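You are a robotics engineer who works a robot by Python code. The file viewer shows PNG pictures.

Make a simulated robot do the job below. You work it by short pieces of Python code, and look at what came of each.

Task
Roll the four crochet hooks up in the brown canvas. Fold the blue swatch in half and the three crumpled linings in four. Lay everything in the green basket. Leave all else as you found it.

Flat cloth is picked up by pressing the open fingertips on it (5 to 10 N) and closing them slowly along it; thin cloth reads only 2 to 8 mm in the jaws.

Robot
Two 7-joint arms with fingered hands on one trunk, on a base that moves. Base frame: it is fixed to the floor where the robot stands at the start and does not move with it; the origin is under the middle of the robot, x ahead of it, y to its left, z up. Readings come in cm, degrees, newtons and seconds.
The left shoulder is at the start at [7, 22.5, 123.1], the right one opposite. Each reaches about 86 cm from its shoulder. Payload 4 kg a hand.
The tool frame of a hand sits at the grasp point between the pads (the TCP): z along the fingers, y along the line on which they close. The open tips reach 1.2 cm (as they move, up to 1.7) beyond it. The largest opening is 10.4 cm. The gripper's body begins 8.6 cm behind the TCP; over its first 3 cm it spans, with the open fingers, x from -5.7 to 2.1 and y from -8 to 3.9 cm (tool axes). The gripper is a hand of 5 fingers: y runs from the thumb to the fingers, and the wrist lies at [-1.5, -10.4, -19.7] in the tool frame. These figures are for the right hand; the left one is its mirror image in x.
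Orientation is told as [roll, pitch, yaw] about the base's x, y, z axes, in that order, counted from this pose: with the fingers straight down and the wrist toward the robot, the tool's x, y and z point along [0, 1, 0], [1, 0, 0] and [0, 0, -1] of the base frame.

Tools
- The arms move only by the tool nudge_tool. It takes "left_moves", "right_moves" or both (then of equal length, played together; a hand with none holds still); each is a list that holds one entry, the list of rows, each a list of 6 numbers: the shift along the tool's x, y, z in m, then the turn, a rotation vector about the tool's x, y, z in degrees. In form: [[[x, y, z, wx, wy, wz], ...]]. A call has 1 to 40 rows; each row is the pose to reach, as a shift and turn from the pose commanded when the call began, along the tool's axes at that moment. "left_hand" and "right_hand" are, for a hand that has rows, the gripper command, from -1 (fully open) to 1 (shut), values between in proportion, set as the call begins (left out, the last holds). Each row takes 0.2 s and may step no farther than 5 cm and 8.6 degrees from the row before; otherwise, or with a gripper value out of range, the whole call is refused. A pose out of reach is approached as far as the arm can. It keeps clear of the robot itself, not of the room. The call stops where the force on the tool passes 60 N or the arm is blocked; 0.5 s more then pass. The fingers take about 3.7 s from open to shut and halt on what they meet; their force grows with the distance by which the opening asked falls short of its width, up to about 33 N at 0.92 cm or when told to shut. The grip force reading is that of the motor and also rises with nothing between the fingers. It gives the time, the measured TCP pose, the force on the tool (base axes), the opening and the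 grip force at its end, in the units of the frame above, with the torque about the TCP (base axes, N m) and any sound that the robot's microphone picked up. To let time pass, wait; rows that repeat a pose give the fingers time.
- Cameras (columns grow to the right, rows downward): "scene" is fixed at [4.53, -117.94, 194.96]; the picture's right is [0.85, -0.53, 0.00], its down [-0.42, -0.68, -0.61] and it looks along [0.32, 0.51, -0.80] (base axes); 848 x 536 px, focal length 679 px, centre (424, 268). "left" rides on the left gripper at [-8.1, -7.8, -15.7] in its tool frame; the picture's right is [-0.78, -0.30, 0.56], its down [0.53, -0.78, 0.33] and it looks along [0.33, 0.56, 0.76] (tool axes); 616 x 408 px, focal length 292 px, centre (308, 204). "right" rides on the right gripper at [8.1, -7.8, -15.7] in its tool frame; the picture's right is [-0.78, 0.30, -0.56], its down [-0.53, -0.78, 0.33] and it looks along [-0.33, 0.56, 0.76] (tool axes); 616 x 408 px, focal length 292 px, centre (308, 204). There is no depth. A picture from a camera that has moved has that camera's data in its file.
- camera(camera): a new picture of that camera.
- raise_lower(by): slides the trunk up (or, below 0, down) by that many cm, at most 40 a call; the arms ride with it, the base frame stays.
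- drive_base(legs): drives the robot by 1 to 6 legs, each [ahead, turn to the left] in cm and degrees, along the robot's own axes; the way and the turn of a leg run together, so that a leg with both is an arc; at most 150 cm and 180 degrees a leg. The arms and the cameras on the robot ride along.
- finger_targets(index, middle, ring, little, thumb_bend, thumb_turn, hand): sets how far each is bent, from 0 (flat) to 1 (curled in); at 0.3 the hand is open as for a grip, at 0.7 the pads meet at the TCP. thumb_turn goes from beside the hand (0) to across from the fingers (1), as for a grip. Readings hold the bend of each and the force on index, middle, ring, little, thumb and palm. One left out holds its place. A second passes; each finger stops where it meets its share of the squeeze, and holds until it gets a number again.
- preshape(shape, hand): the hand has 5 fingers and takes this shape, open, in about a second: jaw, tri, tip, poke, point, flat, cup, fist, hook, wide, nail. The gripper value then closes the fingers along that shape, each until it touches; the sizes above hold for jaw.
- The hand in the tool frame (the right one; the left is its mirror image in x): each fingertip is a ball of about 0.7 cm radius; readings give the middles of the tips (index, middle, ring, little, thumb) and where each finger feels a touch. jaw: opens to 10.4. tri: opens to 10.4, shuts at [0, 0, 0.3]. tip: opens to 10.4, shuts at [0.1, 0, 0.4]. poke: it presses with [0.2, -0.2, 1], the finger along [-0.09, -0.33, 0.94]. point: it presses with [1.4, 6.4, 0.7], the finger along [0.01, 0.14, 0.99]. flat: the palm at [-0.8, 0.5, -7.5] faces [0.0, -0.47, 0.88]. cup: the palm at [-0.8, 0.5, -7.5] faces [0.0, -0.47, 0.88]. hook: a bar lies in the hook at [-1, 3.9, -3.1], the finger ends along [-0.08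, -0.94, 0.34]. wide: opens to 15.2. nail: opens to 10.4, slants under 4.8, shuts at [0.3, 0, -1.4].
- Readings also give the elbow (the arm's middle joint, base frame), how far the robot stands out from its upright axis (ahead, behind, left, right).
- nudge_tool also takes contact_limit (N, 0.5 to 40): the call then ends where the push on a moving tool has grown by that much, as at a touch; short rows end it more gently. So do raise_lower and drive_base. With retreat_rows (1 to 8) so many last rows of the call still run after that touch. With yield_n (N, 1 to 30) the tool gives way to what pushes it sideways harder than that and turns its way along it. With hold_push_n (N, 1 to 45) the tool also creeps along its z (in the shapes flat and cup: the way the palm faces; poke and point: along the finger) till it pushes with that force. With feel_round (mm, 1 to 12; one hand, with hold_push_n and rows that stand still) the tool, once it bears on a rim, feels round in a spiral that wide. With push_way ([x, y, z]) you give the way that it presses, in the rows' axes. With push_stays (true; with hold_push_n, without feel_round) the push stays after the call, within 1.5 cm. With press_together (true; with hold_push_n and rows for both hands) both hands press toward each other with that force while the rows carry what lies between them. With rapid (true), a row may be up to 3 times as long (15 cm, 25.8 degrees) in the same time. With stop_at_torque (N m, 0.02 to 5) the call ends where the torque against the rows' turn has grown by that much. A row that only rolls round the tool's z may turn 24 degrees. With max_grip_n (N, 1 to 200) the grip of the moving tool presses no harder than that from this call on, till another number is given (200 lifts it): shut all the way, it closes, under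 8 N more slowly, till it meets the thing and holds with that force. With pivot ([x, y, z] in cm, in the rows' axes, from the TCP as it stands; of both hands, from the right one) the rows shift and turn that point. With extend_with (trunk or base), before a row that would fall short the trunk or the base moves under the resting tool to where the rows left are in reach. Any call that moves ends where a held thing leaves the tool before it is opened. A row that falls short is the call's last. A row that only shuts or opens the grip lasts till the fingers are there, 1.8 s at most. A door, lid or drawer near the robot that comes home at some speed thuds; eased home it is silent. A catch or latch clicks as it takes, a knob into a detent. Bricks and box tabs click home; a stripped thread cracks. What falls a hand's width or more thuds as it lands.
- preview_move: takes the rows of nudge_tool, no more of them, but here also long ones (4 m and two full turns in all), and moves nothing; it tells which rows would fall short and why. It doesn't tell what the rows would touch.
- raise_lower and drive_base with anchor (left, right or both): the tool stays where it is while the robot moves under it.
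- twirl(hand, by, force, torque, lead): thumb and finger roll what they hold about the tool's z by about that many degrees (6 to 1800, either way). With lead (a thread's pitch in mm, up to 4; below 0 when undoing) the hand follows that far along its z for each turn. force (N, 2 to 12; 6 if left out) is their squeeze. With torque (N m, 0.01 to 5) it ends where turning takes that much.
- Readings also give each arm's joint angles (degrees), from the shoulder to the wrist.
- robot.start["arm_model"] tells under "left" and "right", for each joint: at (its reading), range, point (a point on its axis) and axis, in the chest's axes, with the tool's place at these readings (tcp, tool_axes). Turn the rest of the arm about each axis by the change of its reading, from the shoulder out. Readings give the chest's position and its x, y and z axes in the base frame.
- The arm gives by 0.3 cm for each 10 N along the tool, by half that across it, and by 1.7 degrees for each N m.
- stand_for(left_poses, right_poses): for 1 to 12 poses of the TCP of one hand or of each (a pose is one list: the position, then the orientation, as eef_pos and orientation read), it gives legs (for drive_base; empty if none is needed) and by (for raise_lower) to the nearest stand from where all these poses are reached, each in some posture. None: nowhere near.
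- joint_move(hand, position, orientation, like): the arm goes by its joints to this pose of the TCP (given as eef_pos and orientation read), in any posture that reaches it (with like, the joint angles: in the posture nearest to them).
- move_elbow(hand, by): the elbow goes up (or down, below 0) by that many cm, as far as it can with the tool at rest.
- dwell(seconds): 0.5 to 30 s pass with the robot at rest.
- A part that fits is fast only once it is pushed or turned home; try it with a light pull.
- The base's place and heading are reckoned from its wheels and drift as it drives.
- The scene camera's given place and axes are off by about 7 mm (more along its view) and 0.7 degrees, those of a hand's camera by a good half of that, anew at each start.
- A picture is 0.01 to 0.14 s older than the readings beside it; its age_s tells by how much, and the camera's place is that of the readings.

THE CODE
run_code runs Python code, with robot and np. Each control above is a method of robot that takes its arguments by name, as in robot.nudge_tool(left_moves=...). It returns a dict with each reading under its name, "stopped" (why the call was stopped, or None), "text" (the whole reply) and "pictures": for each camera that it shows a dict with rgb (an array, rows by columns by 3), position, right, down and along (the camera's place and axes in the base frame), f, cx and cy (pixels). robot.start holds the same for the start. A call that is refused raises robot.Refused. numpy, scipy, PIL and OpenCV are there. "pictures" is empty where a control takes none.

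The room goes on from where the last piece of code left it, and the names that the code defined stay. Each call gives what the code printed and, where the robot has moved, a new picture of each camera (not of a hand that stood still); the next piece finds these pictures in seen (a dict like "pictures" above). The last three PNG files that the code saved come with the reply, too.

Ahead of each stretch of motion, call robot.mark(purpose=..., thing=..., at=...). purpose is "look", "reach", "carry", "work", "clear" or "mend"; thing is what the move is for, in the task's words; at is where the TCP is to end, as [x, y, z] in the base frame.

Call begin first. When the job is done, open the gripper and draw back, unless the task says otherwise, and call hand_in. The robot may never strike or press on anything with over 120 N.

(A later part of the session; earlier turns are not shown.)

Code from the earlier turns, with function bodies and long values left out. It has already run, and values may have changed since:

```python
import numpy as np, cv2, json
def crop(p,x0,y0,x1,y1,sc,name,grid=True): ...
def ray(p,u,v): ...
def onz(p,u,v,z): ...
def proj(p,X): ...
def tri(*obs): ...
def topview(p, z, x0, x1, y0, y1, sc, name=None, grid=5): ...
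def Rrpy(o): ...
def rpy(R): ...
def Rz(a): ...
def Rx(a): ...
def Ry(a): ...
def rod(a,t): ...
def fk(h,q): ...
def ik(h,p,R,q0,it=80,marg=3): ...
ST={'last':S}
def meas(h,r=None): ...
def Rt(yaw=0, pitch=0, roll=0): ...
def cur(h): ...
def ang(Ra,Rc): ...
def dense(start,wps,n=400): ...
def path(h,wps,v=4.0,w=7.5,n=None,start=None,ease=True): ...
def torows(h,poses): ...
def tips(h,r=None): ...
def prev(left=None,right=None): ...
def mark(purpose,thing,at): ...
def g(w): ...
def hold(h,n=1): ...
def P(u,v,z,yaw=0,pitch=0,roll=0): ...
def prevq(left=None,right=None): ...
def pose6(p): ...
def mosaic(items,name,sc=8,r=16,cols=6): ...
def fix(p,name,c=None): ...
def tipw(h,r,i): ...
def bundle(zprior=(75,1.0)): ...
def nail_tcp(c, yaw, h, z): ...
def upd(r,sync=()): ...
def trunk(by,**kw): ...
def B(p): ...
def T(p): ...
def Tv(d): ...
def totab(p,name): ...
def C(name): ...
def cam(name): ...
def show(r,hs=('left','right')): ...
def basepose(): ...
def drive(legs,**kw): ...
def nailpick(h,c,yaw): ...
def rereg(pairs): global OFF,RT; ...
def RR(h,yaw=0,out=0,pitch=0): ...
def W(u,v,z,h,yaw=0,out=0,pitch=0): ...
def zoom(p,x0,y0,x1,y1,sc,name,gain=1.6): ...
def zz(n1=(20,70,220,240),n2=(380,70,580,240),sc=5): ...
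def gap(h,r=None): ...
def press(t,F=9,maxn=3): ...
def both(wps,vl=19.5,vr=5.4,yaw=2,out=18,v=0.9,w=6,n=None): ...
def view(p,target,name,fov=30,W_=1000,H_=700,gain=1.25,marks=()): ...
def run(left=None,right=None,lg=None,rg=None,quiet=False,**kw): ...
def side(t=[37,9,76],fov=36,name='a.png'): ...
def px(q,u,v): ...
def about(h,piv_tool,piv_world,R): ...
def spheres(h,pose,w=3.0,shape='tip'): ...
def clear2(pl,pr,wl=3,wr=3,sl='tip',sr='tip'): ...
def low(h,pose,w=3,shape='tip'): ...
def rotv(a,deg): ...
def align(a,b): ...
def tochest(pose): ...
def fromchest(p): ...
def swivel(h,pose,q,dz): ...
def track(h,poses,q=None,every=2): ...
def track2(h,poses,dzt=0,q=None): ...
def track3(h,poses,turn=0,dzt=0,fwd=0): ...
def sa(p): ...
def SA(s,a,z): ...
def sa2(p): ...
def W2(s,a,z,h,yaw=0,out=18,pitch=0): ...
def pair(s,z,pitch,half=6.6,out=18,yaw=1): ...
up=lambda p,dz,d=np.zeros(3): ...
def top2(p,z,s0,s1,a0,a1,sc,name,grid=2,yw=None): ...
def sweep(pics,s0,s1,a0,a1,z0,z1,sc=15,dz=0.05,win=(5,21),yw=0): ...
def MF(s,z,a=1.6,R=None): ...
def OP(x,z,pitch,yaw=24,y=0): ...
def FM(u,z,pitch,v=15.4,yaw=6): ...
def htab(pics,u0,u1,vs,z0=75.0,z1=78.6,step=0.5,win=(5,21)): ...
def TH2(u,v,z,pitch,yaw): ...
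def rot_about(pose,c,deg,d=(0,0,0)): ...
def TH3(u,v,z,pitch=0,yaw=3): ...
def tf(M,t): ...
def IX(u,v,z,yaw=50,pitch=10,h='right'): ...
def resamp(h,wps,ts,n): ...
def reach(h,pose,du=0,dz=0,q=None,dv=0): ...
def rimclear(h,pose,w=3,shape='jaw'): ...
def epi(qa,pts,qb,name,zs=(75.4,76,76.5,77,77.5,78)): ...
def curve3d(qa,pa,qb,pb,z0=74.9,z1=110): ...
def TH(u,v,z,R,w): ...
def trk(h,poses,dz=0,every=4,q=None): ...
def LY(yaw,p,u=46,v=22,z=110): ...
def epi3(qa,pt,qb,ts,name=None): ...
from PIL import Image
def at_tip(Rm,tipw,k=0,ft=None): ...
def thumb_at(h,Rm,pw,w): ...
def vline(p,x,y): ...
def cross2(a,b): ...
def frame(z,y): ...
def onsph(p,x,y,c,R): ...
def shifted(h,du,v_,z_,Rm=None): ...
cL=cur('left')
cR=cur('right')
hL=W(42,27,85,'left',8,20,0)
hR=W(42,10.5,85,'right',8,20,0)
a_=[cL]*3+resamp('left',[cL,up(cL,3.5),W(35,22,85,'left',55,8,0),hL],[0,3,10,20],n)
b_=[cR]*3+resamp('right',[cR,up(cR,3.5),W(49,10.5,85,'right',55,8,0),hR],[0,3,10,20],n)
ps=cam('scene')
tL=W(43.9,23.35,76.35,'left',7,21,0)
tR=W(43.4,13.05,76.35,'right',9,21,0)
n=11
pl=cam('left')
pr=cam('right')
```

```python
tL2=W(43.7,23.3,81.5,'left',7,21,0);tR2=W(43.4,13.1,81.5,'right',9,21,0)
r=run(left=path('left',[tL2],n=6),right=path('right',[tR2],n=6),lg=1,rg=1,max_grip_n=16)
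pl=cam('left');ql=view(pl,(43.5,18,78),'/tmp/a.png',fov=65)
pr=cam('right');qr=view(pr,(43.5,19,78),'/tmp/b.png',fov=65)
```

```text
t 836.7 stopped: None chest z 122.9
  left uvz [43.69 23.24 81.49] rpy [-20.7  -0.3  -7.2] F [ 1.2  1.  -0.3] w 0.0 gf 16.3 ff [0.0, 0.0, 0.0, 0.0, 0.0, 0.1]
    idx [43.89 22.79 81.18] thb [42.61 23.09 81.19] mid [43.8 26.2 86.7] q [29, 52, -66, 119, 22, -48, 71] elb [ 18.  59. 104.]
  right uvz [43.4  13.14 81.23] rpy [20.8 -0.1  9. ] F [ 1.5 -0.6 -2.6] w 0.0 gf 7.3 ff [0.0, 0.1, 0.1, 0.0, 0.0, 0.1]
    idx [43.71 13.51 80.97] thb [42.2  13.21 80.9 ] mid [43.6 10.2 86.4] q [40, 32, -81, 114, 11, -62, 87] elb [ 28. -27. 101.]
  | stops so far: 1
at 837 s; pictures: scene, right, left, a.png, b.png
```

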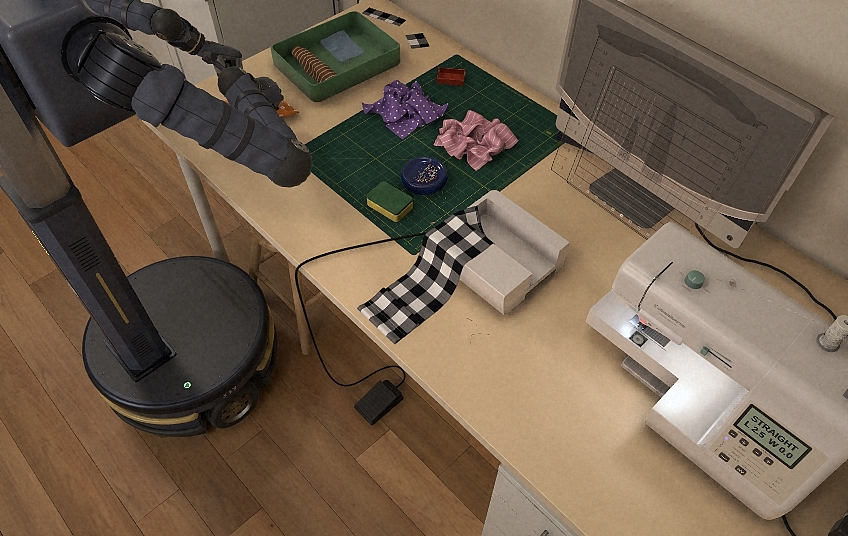

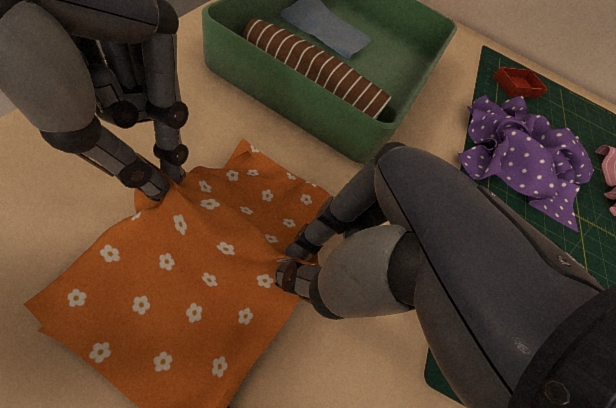

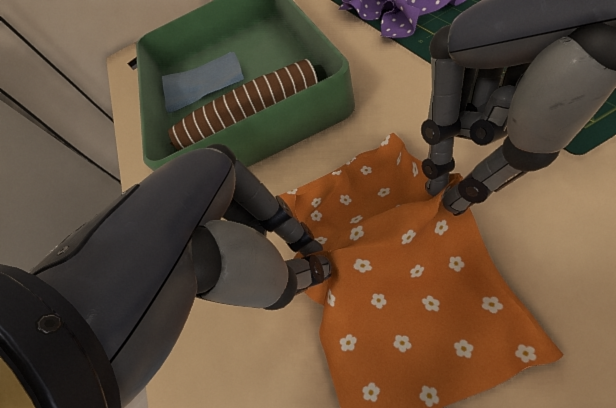

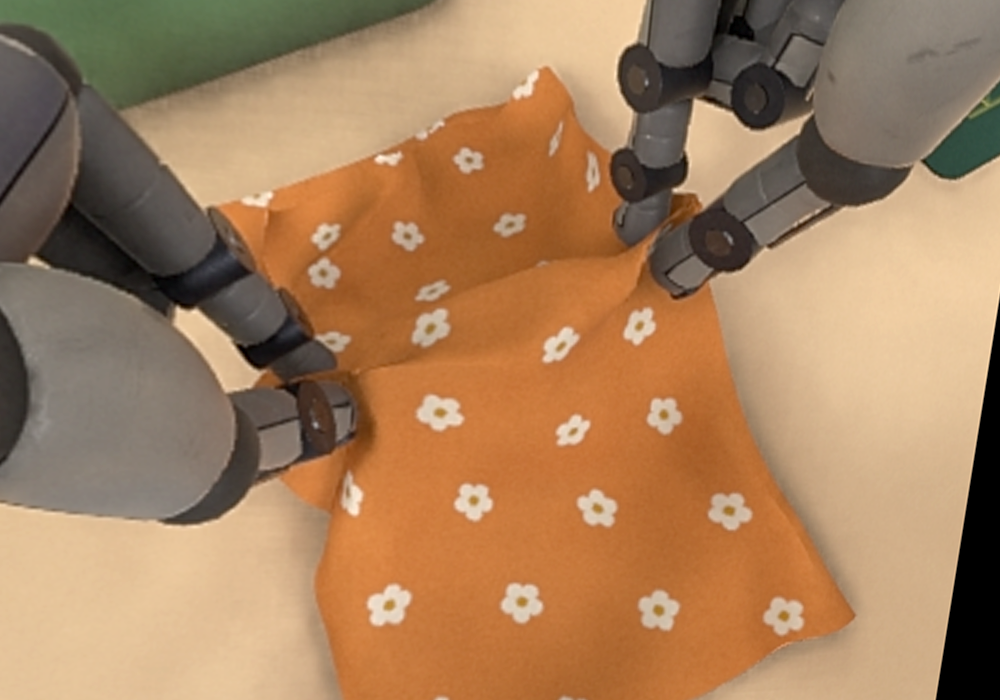

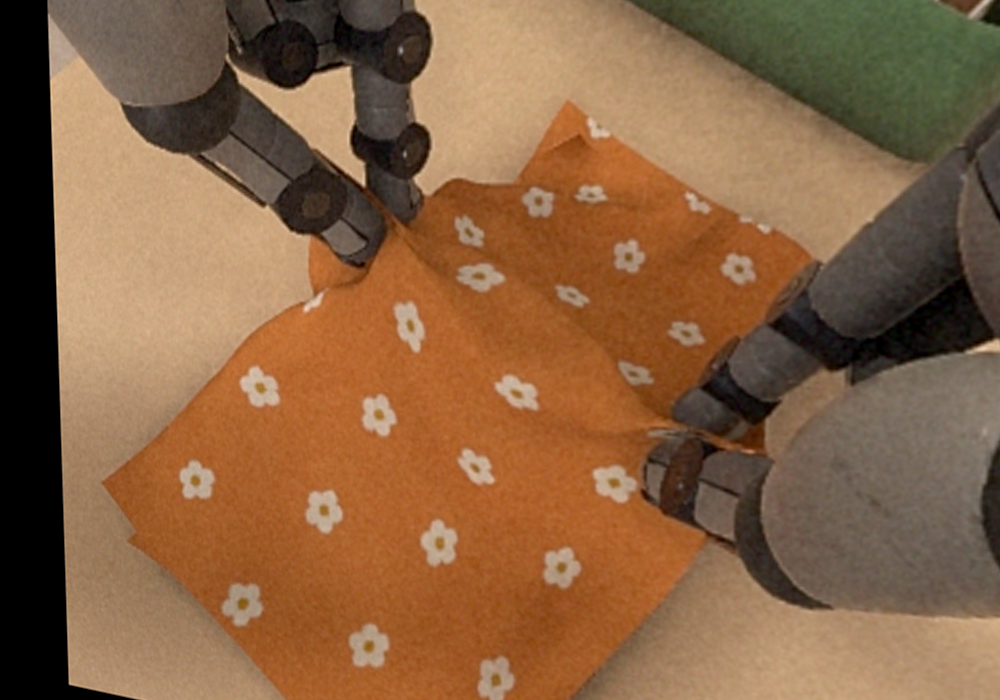

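```python
import inspect
s=cam('scene');l=cam('left');r_=cam('right')
Image.fromarray(s['rgb']).save('s.png')
view(s,(44,18,78),'sv.png',fov=22)
Image.fromarray(np.vstack([l['rgb'],r_['rgb']])).save('lr.png')
print(cur('left')[0],cur('right')[0]); print(ST['last']['text'])
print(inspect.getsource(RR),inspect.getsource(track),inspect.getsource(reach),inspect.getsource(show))
```

```text
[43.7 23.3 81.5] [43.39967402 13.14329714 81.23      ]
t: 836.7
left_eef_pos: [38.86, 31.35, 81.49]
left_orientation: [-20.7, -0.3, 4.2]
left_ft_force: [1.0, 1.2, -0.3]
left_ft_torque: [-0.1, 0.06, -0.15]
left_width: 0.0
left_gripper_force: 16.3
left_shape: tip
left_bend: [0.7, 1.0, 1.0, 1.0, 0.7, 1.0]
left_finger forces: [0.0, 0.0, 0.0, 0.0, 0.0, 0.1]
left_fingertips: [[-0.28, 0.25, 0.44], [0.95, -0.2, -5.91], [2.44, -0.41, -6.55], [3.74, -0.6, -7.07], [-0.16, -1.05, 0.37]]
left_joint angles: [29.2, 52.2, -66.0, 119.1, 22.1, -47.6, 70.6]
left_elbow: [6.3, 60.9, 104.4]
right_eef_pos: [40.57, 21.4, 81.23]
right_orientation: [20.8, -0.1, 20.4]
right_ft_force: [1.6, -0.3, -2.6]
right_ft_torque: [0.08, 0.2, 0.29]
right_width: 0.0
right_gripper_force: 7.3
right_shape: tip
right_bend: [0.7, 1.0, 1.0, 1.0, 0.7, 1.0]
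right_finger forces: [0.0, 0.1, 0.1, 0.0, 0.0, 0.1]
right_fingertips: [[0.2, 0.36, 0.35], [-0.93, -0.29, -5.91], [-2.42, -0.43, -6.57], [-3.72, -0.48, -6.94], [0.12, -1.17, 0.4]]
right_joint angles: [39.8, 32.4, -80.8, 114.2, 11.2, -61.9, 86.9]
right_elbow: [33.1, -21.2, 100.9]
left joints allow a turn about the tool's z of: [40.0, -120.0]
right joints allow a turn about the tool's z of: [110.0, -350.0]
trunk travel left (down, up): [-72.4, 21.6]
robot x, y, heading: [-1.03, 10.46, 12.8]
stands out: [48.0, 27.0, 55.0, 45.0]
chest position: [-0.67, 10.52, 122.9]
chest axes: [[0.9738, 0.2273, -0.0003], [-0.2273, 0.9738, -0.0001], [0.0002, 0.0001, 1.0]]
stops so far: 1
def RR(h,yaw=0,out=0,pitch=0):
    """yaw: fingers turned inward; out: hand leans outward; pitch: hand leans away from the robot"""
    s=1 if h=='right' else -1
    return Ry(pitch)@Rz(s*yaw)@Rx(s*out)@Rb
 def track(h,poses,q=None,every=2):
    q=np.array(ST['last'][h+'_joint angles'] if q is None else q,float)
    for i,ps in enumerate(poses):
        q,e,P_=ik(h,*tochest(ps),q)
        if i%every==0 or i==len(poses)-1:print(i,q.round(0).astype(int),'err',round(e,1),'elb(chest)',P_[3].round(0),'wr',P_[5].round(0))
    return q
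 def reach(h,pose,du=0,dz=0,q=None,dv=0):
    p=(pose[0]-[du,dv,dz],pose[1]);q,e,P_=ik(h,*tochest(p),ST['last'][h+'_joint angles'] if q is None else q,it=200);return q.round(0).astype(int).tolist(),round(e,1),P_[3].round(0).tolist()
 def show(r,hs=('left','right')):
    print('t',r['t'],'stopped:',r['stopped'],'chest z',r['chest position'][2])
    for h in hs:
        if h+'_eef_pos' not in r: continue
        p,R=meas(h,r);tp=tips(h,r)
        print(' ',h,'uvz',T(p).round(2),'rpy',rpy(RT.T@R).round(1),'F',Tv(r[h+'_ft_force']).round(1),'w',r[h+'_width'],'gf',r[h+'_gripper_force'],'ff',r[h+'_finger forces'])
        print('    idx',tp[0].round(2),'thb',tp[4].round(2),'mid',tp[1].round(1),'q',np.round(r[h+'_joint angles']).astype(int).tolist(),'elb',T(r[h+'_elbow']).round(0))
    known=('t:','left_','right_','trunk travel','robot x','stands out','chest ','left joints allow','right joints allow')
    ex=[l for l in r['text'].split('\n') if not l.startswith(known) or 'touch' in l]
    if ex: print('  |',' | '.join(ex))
at 837 s; pictures: s.png, sv.png, lr.png
```

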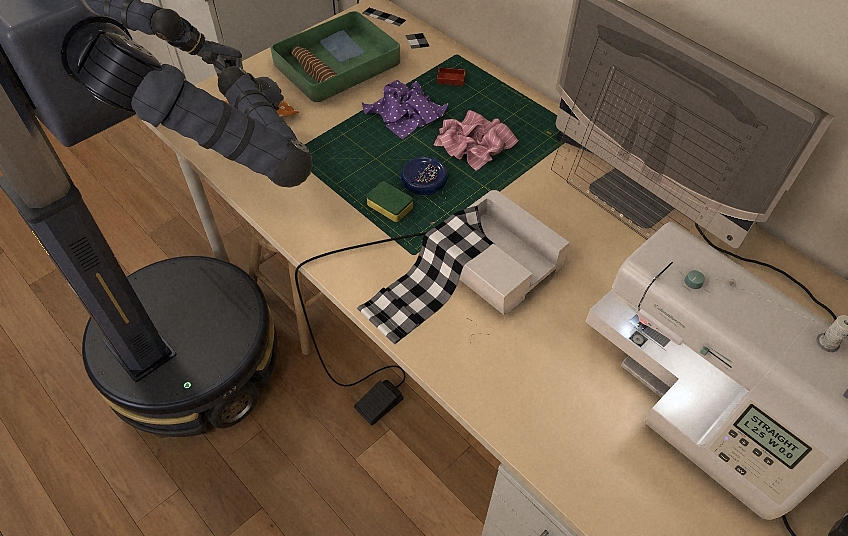

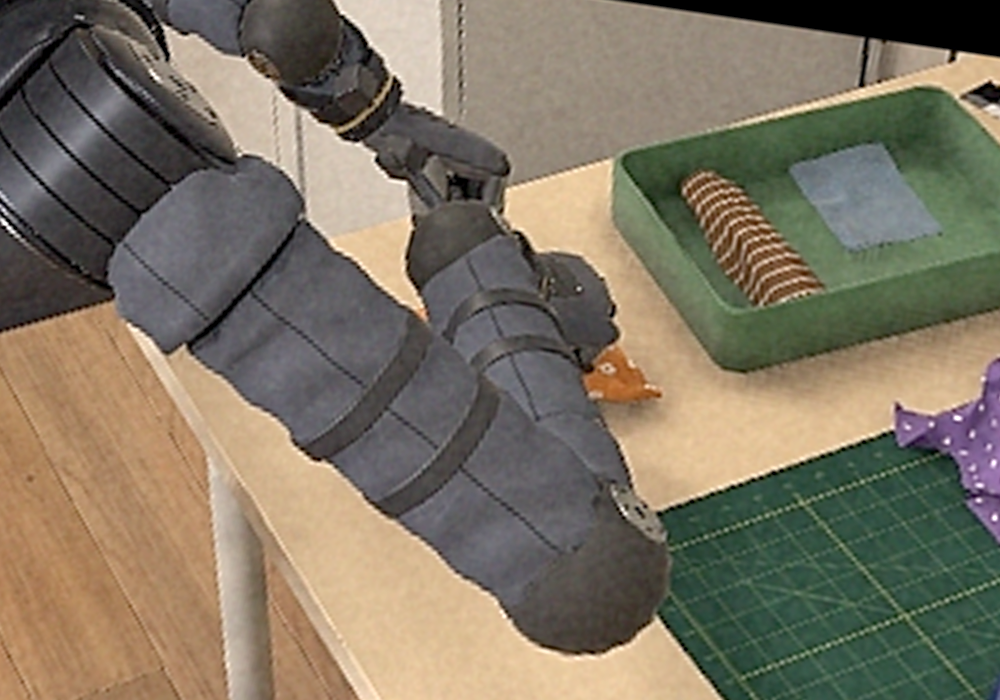

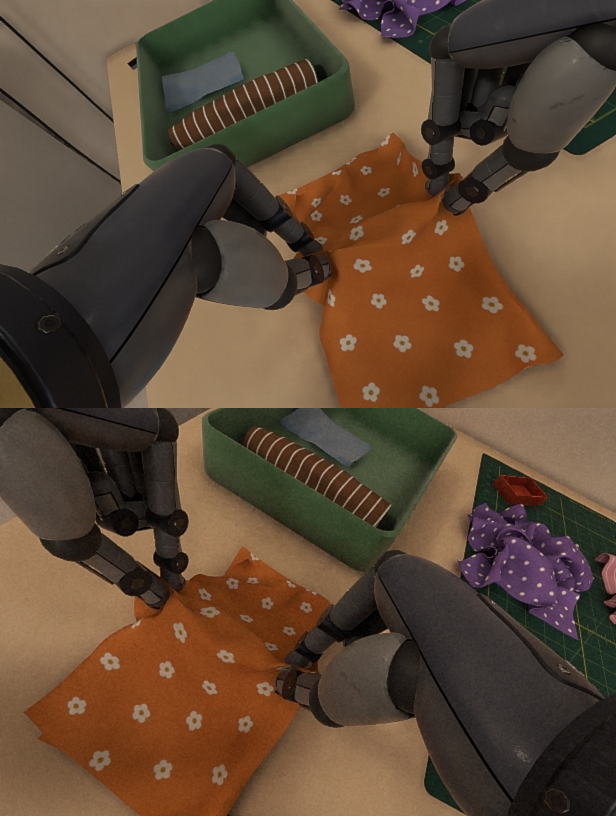

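```python
mark('work','orange lining: second fold',(44,21,92))
L=W(44,26.4,92,'left',8,21,0);Rr=W(44,16.3,92,'right',8,21,0)
print(clear2(L,Rr,0,0))
pl=path('left',[L],v=1.6,n=10);pr=path('right',[Rr],v=1.6,n=10)
r=run(left=pl,right=pr,lg=1,rg=1,max_grip_n=16)
s=cam('scene');l=cam('left');r_=cam('right')
view(s,(44,21,84),'sv.png',fov=22)
Image.fromarray(np.vstack([l['rgb'],r_['rgb']])).resize((924,1224),Image.LANCZOS).save('lr.png')
```

```text
(2.5, [35.0, 26.0, 111.0])
t 839.2 stopped: None chest z 122.93
  left uvz [43.95 26.29 91.99] rpy [-21.    0.   -8.1] F [0.8 1.3 0.1] w 0.0 gf 15.3 ff [0.0, 0.0, 0.0, 0.0, 0.0, 0.0]
    idx [44.14 25.84 91.68] thb [42.98 26.13 91.69] mid [44.2 29.3 97.2] q [40, 63, -62, 130, 41, -54, 66] elb [ 18.  62. 111.]
  right uvz [43.97 16.34 91.99] rpy [20.8 -0.1  8. ] F [ 0.7 -1.3 -2.5] w 0.0 gf 7.3 ff [0.0, 0.1, 0.0, 0.0, 0.1, 0.0]
    idx [44.29 16.7  91.73] thb [42.78 16.43 91.66] mid [44.1 13.4 97.2] q [49, 26, -75, 122, 22, -79, 86] elb [ 32. -24. 103.]
  | stops so far: 1
at 840 s; pictures: scene, right, left, sv.png, lr.png
```

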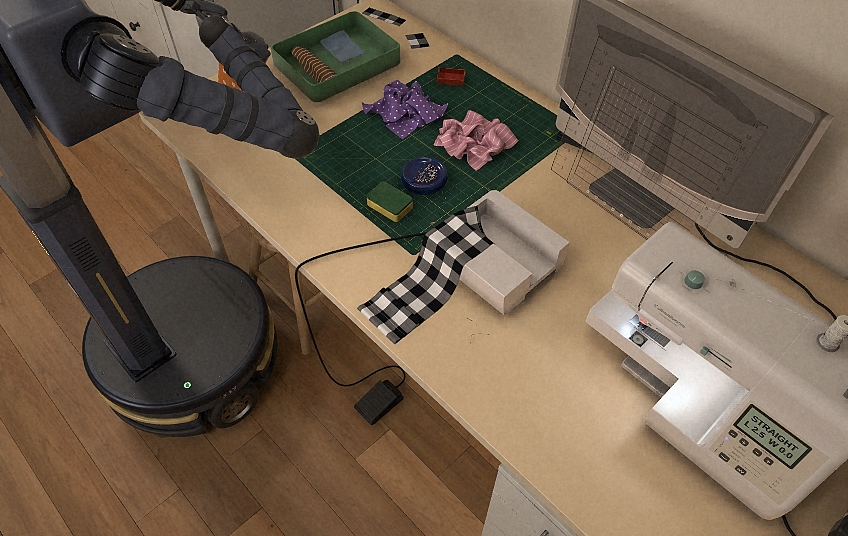

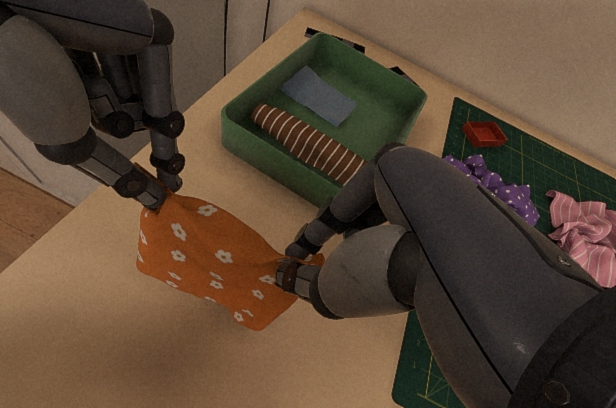

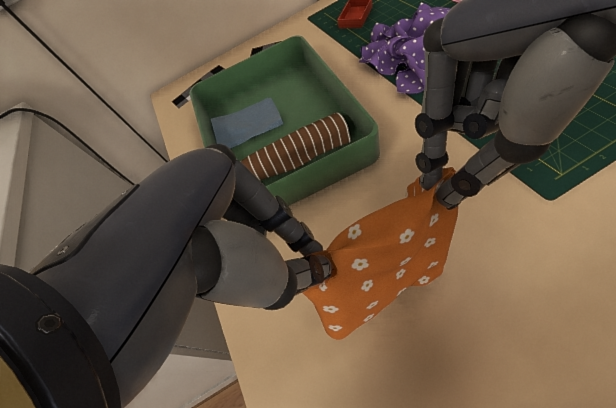

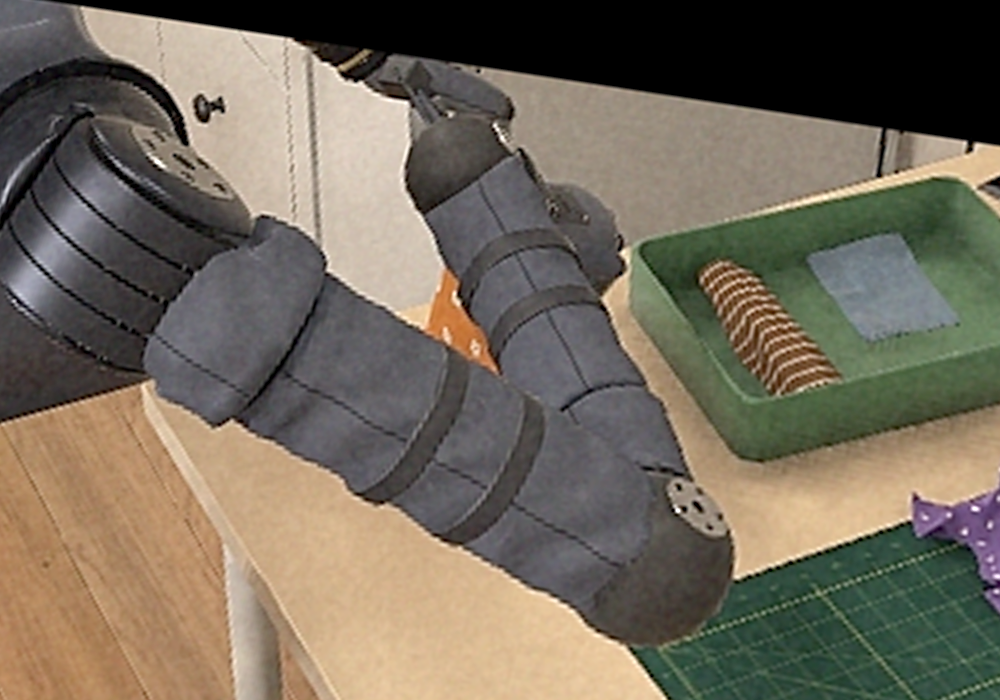

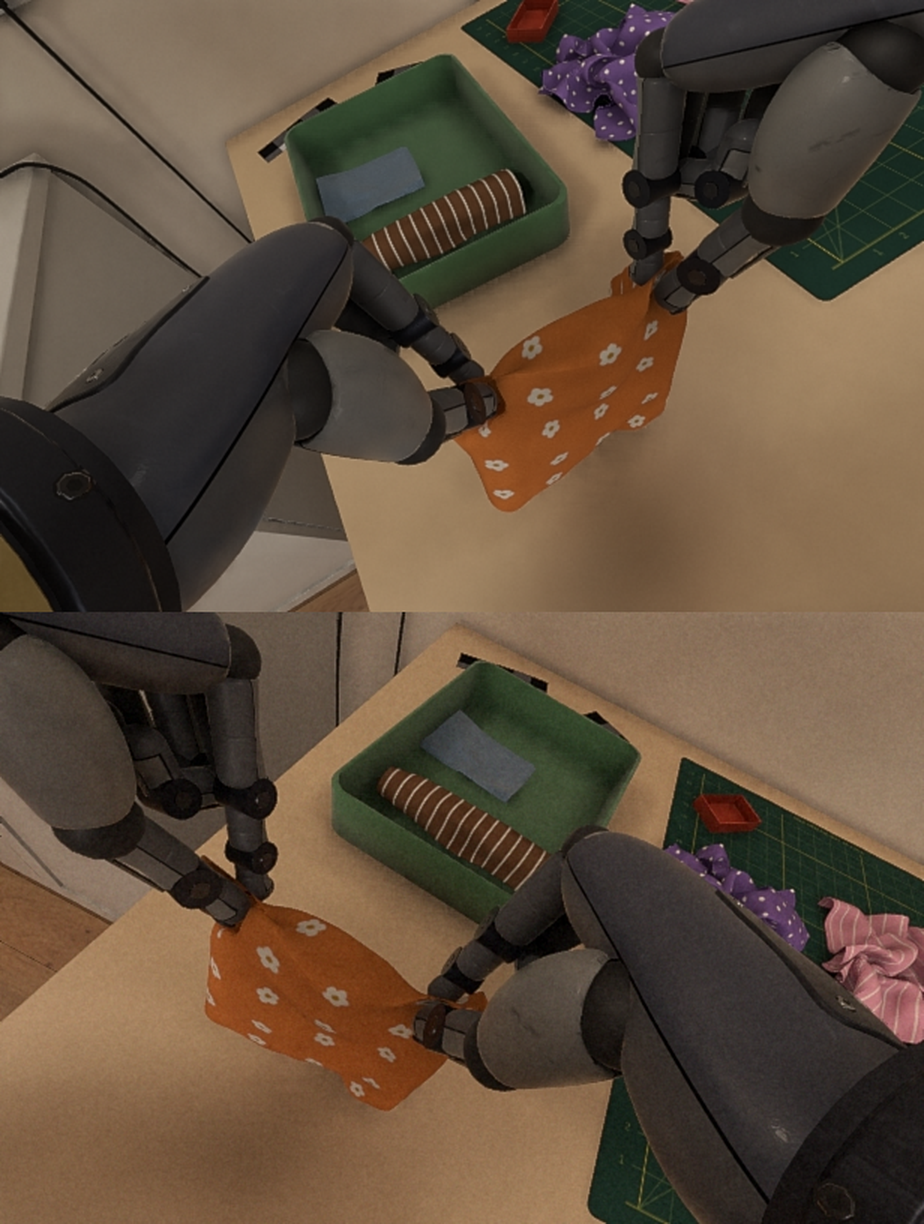

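```python
print(tri((l,340,340),(r_,138,267)));print(tri((l,443,277),(r_,260,331)))
def pair(u,z,p,vc=21.5,sp=10.5,yaw=8,out=21):
    return W(u,vc+sp/2,z,'left',yaw,out,p),W(u,vc-sp/2,z,'right',yaw,out,p)
for a in [(62,98,-15),(75,99.5,-32),(83.5,99.5,-42),(84.5,99.5,-45)]:
    L,Rr=pair(*a);print(a,reach('left',L),reach('right',Rr),clear2(L,Rr,0,0))
for a in [(83.5,89.5,-42),(81,86,-38),(77.5,82.7,-30),(73.5,80.3,-20),(73.5,79.5,-10),(73.5,79.5,0),(73.5,78.5,-5)]:
    L,Rr=pair(*a);print(a,reach('left',L,dz=-10),reach('right',Rr,dz=-10),rimclear('left',L,0,'tip'),rimclear('right',Rr,0,'tip'),rimclear('left',L,3,'tip'),rimclear('right',Rr,3,'tip'))
```

```text
(array([40.51, 27.85, 81.51]), [0.11, 0.11])
(array([41.56, 15.85, 77.09]), [0.24, 0.24])
(62, 98, -15) ([53, 48, -59, 104, 46, -46, 49], 0.0, [26.0, 46.0, -13.0]) ([60, 23, -70, 98, 24, -61, 73], 0.0, [34.0, -33.0, -15.0]) (2.9, [49.0, 26.0, 114.0])
(75, 99.5, -32) ([59, 36, -61, 78, 40, -24, 39], 0.0, [31.0, 40.0, -14.0]) ([63, 15, -70, 72, 10, -38, 70], 0.0, [36.0, -29.0, -14.0]) (2.9, [58.0, 26.0, 111.0])
(83.5, 99.5, -42) ([70, 25, -79, 49, 48, 0, 37], 0.0, [36.0, 34.0, -10.0]) ([65, 3, -64, 42, -7, -16, 75], 0.0, [37.0, -22.0, -13.0]) (2.9, [64.0, 26.0, 108.0])
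(84.5, 99.5, -45) ([69, 22, -78, 44, 41, 4, 42], 0.0, [36.0, 33.0, -11.0]) ([63, -1, -57, 36, -21, -11, 80], 0.0, [37.0, -20.0, -14.0]) (2.9, [65.0, 26.0, 107.0])
(83.5, 89.5, -42) ([70, 25, -79, 49, 48, 0, 37], 0.0, [36.0, 34.0, -10.0]) ([65, 3, -64, 42, -7, -16, 75], 0.0, [37.0, -22.0, -13.0]) 8.3 8.4 7.5 7.6
(81, 86, -38) ([64, 27, -74, 54, 45, -5, 37], 0.0, [35.0, 36.0, -13.0]) ([62, 5, -67, 48, -4, -20, 75], 0.0, [37.0, -24.0, -15.0]) 5.5 5.4 5.0 5.0
(77.5, 82.7, -30) ([61, 30, -70, 62, 49, -14, 33], 0.0, [33.0, 37.0, -14.0]) ([61, 9, -71, 56, 8, -27, 71], 0.0, [36.0, -26.0, -15.0]) 2.8 2.8 2.8 2.8
(73.5, 80.3, -20) ([58, 33, -67, 69, 54, -25, 31], 0.0, [32.0, 39.0, -15.0]) ([61, 12, -73, 63, 22, -35, 66], 0.0, [36.0, -28.0, -15.0]) 0.5 0.5 0.5 0.5
(73.5, 79.5, -10) ([60, 29, -65, 61, 66, -35, 21], 0.0, [33.0, 37.0, -14.0]) ([64, 9, -73, 55, 41, -38, 53], 0.0, [37.0, -26.0, -14.0]) -0.3 -0.4 -0.3 -0.4
(73.5, 79.5, 0) ([64, 24, -63, 52, 74, -46, 15], 0.0, [35.0, 34.0, -13.0]) ([67, 5, -70, 45, 56, -44, 40], 0.0, [38.0, -23.0, -12.0]) -0.6 -0.7 -0.6 -0.7
(73.5, 78.5, -5) ([61, 26, -64, 56, 71, -40, 17], 0.0, [34.0, 35.0, -14.0]) ([65, 7, -72, 49, 49, -40, 46], 0.0, [37.0, -25.0, -13.0]) -0.8 -0.9 -0.8 -0.9
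at 840 s; pictures: none, as the robot has not moved
```

```python
vl=view(l,(43,21,85),'vl.png',fov=45,W_=900,H_=700);vr=view(r_,(43,21,85),'vr.png',fov=45,W_=900,H_=700)
print(l['position'],r_['position'])
```

```text
[ 35.97193404  25.50227155 109.19398229] [ 36.67524943  16.80303469 108.73653652]
at 840 s; pictures: vl.png, vr.png
```

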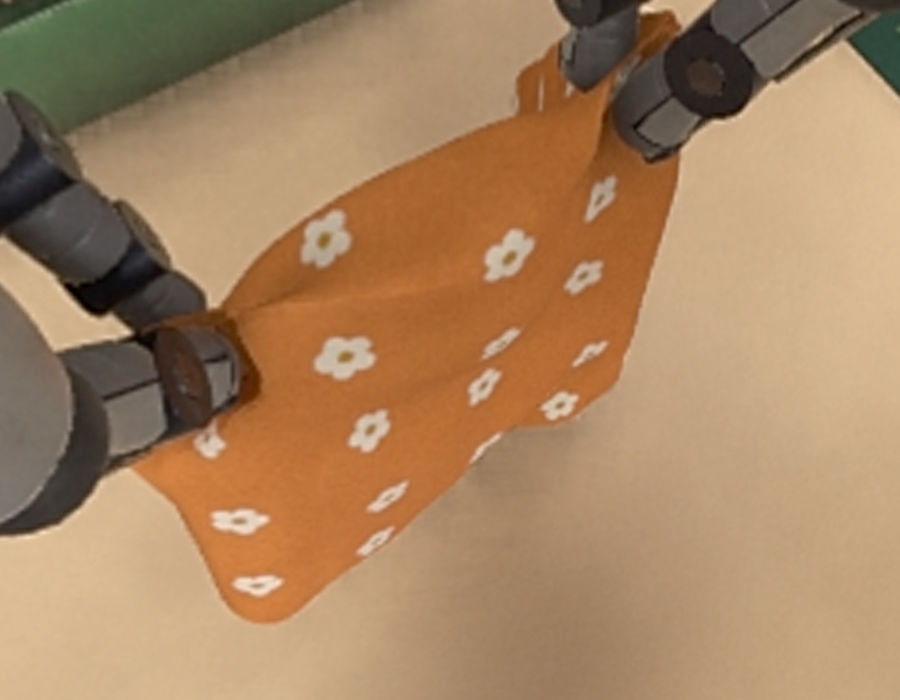

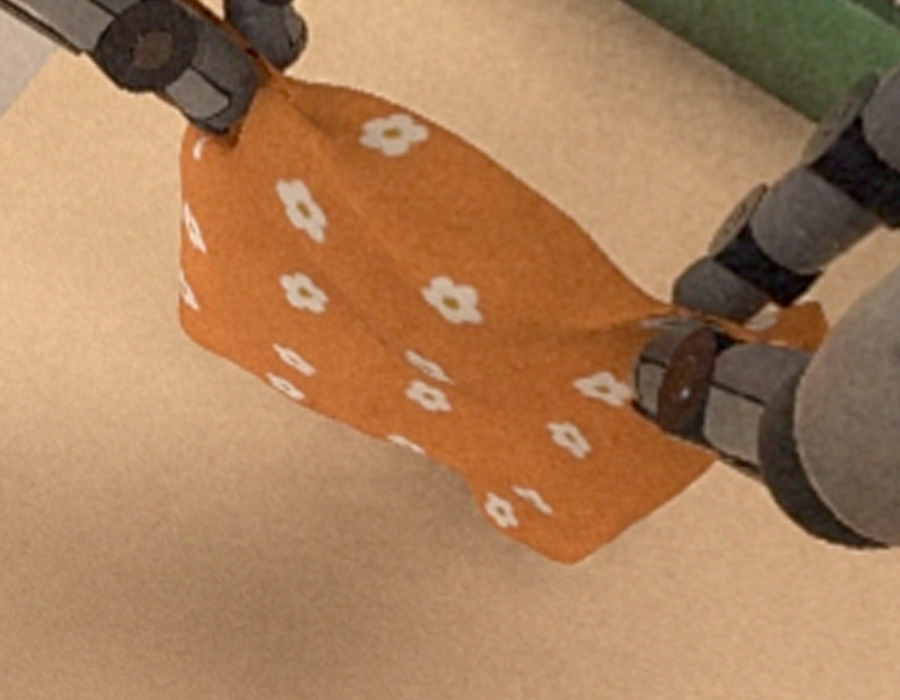

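```python
for a,b in [((558,405),(502,510)),((258,584),(188,290)),((620,378),(570,562)),((488,446),(405,442)),((375,541),(286,387)),((326,240),(393,133)),((510,257),(451,302)),((344,357),(301,209)),((268,622),(186,336))]:
    print(tri((vl,*a),(vr,*b)))
```

```text
(array([41.5 , 18.3 , 79.56]), [0.04, 0.04])
(array([41.08, 27.61, 83.33]), [0.05, 0.05])
(array([41.45, 16.01, 78.47]), [0.01, 0.01])
(array([41.09, 21.08, 82.31]), [0.0, 0.0])
(array([40.78, 24.72, 81.16]), [0.0, 0.0])
(array([44.09, 22.95, 91.46]), [0.01, 0.01])
(array([42.04, 20.33, 91.37]), [0.01, 0.01])
(array([42.24, 23.74, 90.71]), [0.02, 0.02])
(array([40.59, 28.1 , 80.36]), [0.03, 0.03])
at 840 s; pictures: none, as the robot has not moved
```

```python
mark('carry','orange lining',(73.5,21.5,80.3))
keys=[(52,96.5,-6),(63,99.5,-17),(75,100.5,-32),(83.5,100.5,-41)]
ts=[0,0.24,0.5,0.78,1.0]
pl=resamp('left',[cur('left')]+[pair(*k)[0] for k in keys],ts,24);pr=resamp('right',[cur('right')]+[pair(*k)[1] for k in keys],ts,24)
r=run(left=pl,right=pr)
r=trunk(-10);show(r)
s=cam('scene');l=cam('left');r_=cam('right')
view(s,(78,21,82),'sv.png',fov=18)
Image.fromarray(np.vstack([l['rgb'],r_['rgb']])).resize((924,1224),Image.LANCZOS).save('lr.png')
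```

```text
t 845.1 stopped: None chest z 122.9
  left uvz [ 83.45  26.65 100.58] rpy [-13.6 -40.8 -11.1] F [-2.  -0.5  0.2] w 0.0 gf 16.0 ff [0.0, 0.1, 0.0, 0.1, 0.0, 0.0]
    idx [ 83.79  26.2  100.47] thb [82.92 26.42 99.69] mid [ 80.2  29.6 104.6] q [71, 25, -78, 50, 60, -3, 24] elb [ 36.  47. 113.]
  right uvz [ 83.56  16.31 100.45] rpy [ 14.2 -40.5  10.4] F [ 1.5  2.2 -3.4] w 0.0 gf 6.9 ff [0.1, 0.1, 0.0, 0.1, 0.0, 0.0]
    idx [ 83.92  16.65 100.33] thb [83.16 15.95 99.49] mid [ 80.3  13.3 104.4] q [66, 3, -65, 42, -1, -17, 71] elb [ 39. -11. 111.]
  | stops so far: 1
t 847.1 stopped: None chest z 112.92
  left uvz [83.41 26.7  90.64] rpy [-13.5 -40.8 -11. ] F [ 0.4 -0.8  0.2] w 0.0 gf 16.4 ff [0.0, 0.1, 0.1, 0.0, 0.0, 0.0]
    idx [83.76 26.25 90.53] thb [82.89 26.47 89.75] mid [80.2 29.7 94.7] q [71, 25, -78, 50, 61, -3, 24] elb [ 36.  47. 103.]
  right uvz [83.45 16.26 90.61] rpy [ 14.3 -40.6  10.4] F [ 2.1  1.2 -1.3] w 0.0 gf 7.3 ff [0.0, 0.0, 0.0, 0.0, 0.1, 0.0]
    idx [83.82 16.6  90.49] thb [83.06 15.9  89.65] mid [80.1 13.3 94.6] q [67, 3, -66, 43, -1, -17, 72] elb [ 39. -11. 101.]
  | stops so far: 1
at 847 s; pictures: scene, right, left, sv.png, lr.png
```

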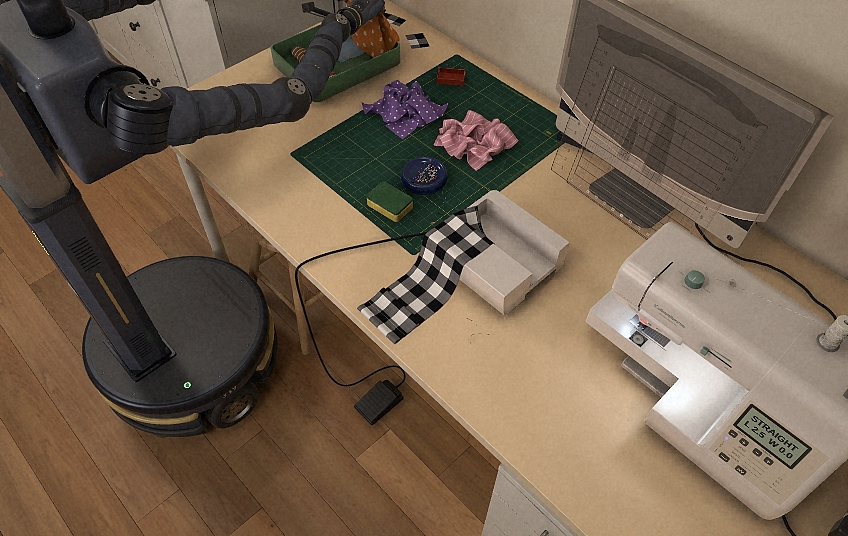

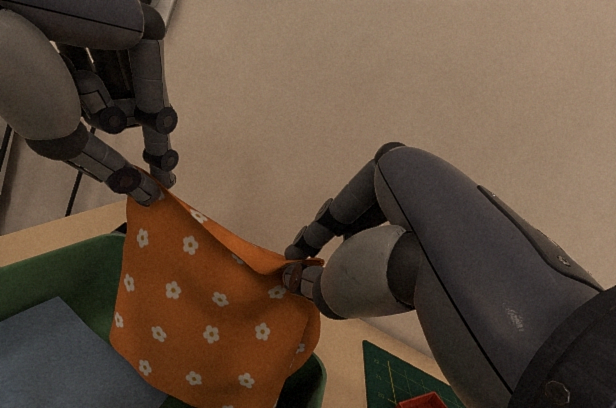

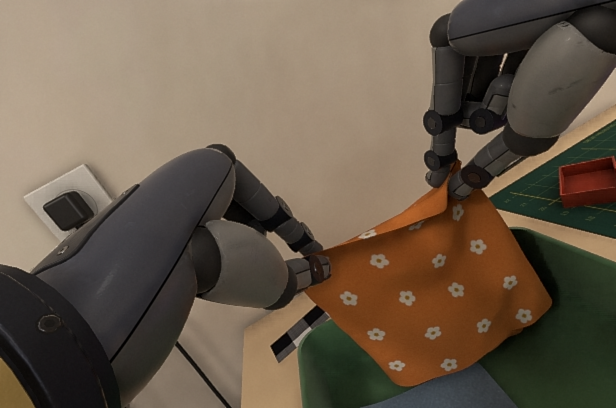

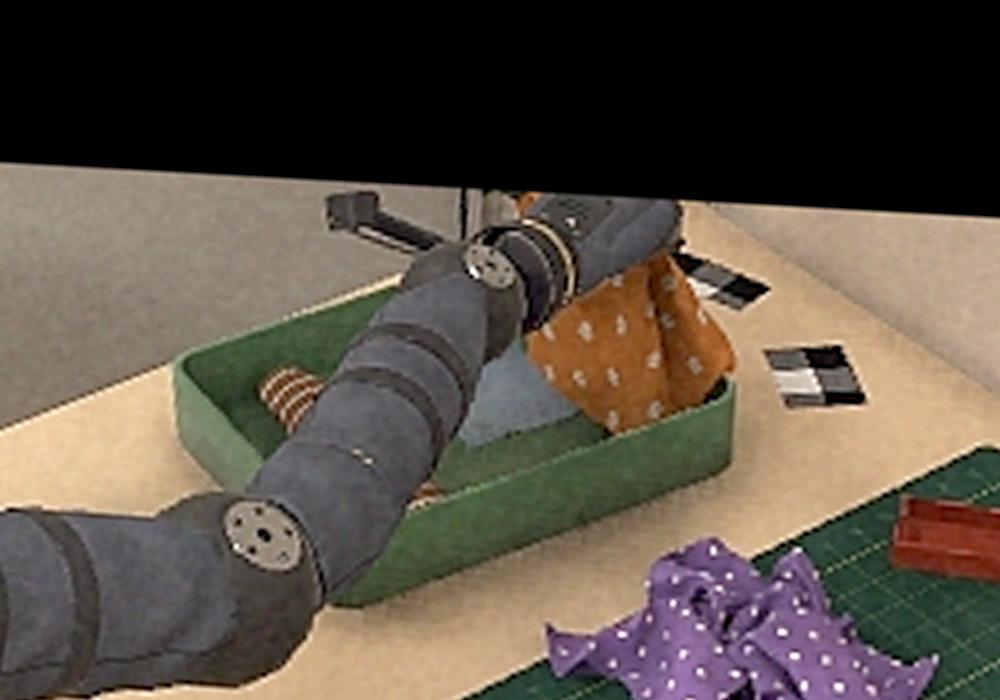

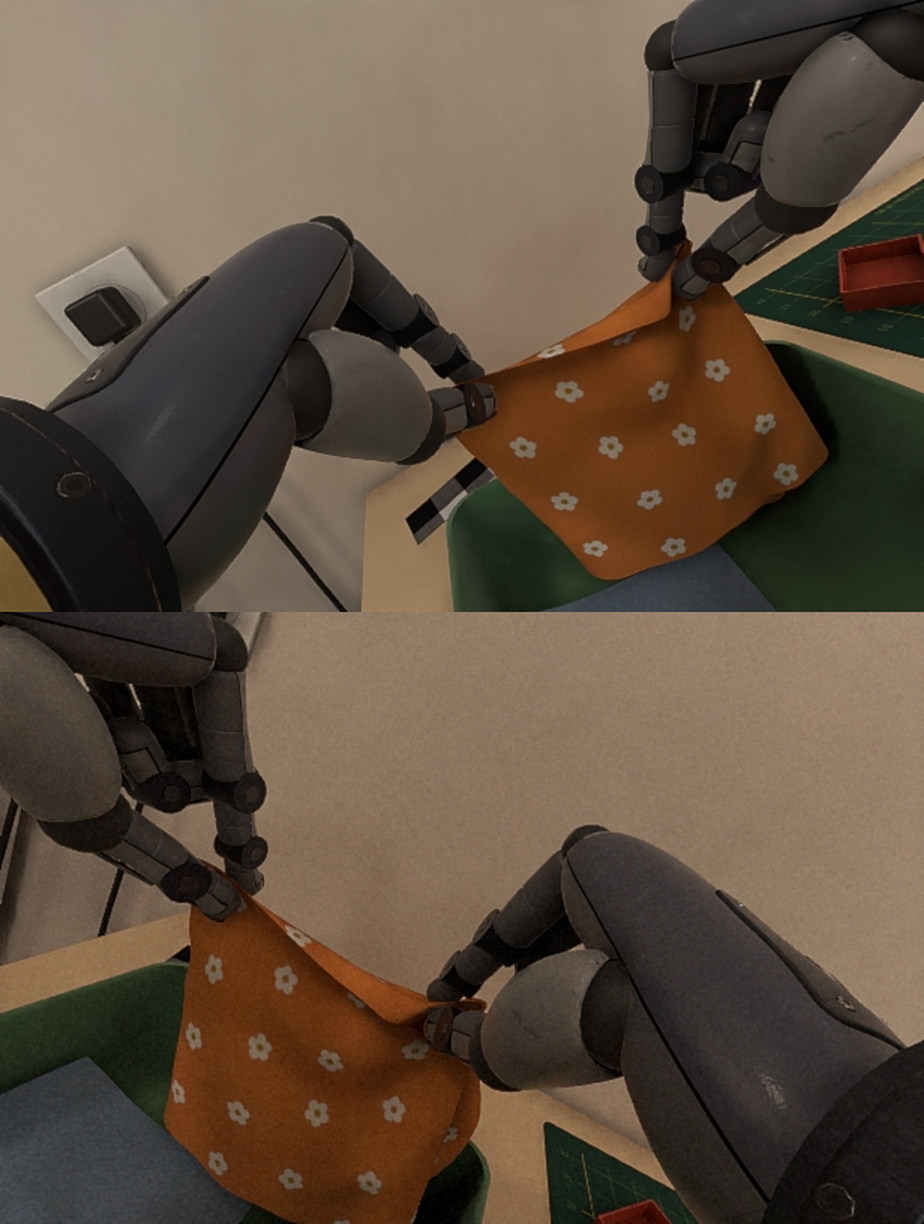

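```python
sv=view(s,(84,18,82),'sv.png',fov=9)
for z in (78,80,82):print(onz(view(s,(78,21,82),None,fov=18),735,362,z))
print(tri((l,595/1.5,549/1.5),(r_,178/1.5,(1092-612)/1.5)),tri((l,673/1.5,547/1.5),(r_,217/1.5,(1163-612)/1.5)),tri((l,786/1.5,474/1.5),(r_,343/1.5,(1222-612)/1.5)),tri((l,717/1.5,370/1.5),(r_,393/1.5,(1109-612)/1.5)))
```

```text
[93.2943088  15.85268668 78.        ]
[91.39270816 13.58801496 80.        ]
[89.49110751 11.32334324 82.        ]
(array([83.17, 25.28, 79.67]), [0.01, 0.01]) (array([82.53, 21.95, 77.99]), [0.02, 0.02]) (array([82.5 , 15.46, 78.53]), [0.16, 0.16]) (array([83.73, 15.99, 84.43]), [0.01, 0.01])
at 847 s; pictures: sv.png
```

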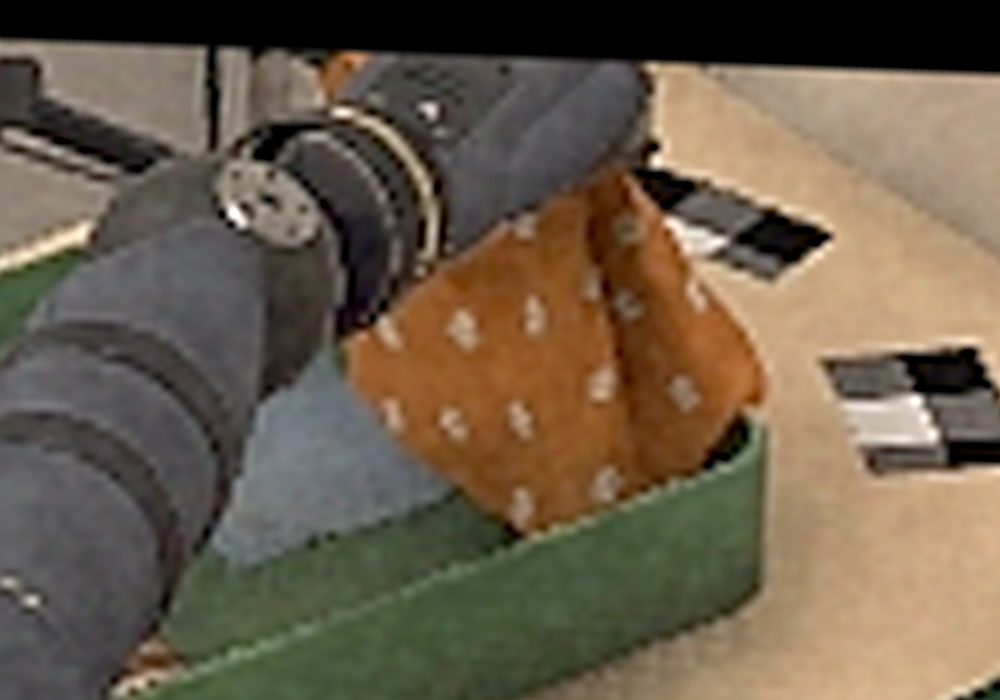

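```python
keys=[(80.8,89.2,-37),(78.2,86,-31),(75.6,82.8,-25),(72.8,80.4,-20)]
ts=[0,0.22,0.5,0.76,1.0]
pl=resamp('left',[cur('left')]+[pair(*k)[0] for k in keys],ts,16);pr=resamp('right',[cur('right')]+[pair(*k)[1] for k in keys],ts,16)
r=run(left=pl,right=pr)
s=cam('scene');l=cam('left');r_=cam('right')
view(s,(78,21,80),'sv.png',fov=14)
Image.fromarray(np.vstack([l['rgb'],r_['rgb']])).resize((924,1224),Image.LANCZOS).save('lr.png')
```

```text
t 851.0 stopped: None chest z 112.88
  left uvz [72.79 26.72 80.4 ] rpy [-17.9 -20.1  -8.3] F [-0.1  0.   1.9] w 0.0 gf 15.5 ff [0.0, 0.0, 0.1, 0.0, 0.0, 0.1]
    idx [73.08 26.27 80.17] thb [71.98 26.54 79.79] mid [71.2 29.7 85.3] q [57, 34, -68, 71, 50, -25, 36] elb [31. 51. 98.]
  right uvz [72.76 16.29 80.35] rpy [ 17.9 -19.9   8.6] F [-0.2  1.8 -0.1] w 0.0 gf 6.5 ff [0.0, 0.0, 0.0, 0.0, 0.0, 0.0]
    idx [73.06 16.63 80.11] thb [72.05 15.92 79.6 ] mid [71.1 13.3 85.3] q [61, 13, -74, 66, 21, -36, 68] elb [ 37. -16.  97.]
  | stops so far: 1
at 851 s; pictures: scene, right, left, sv.png, lr.png
```

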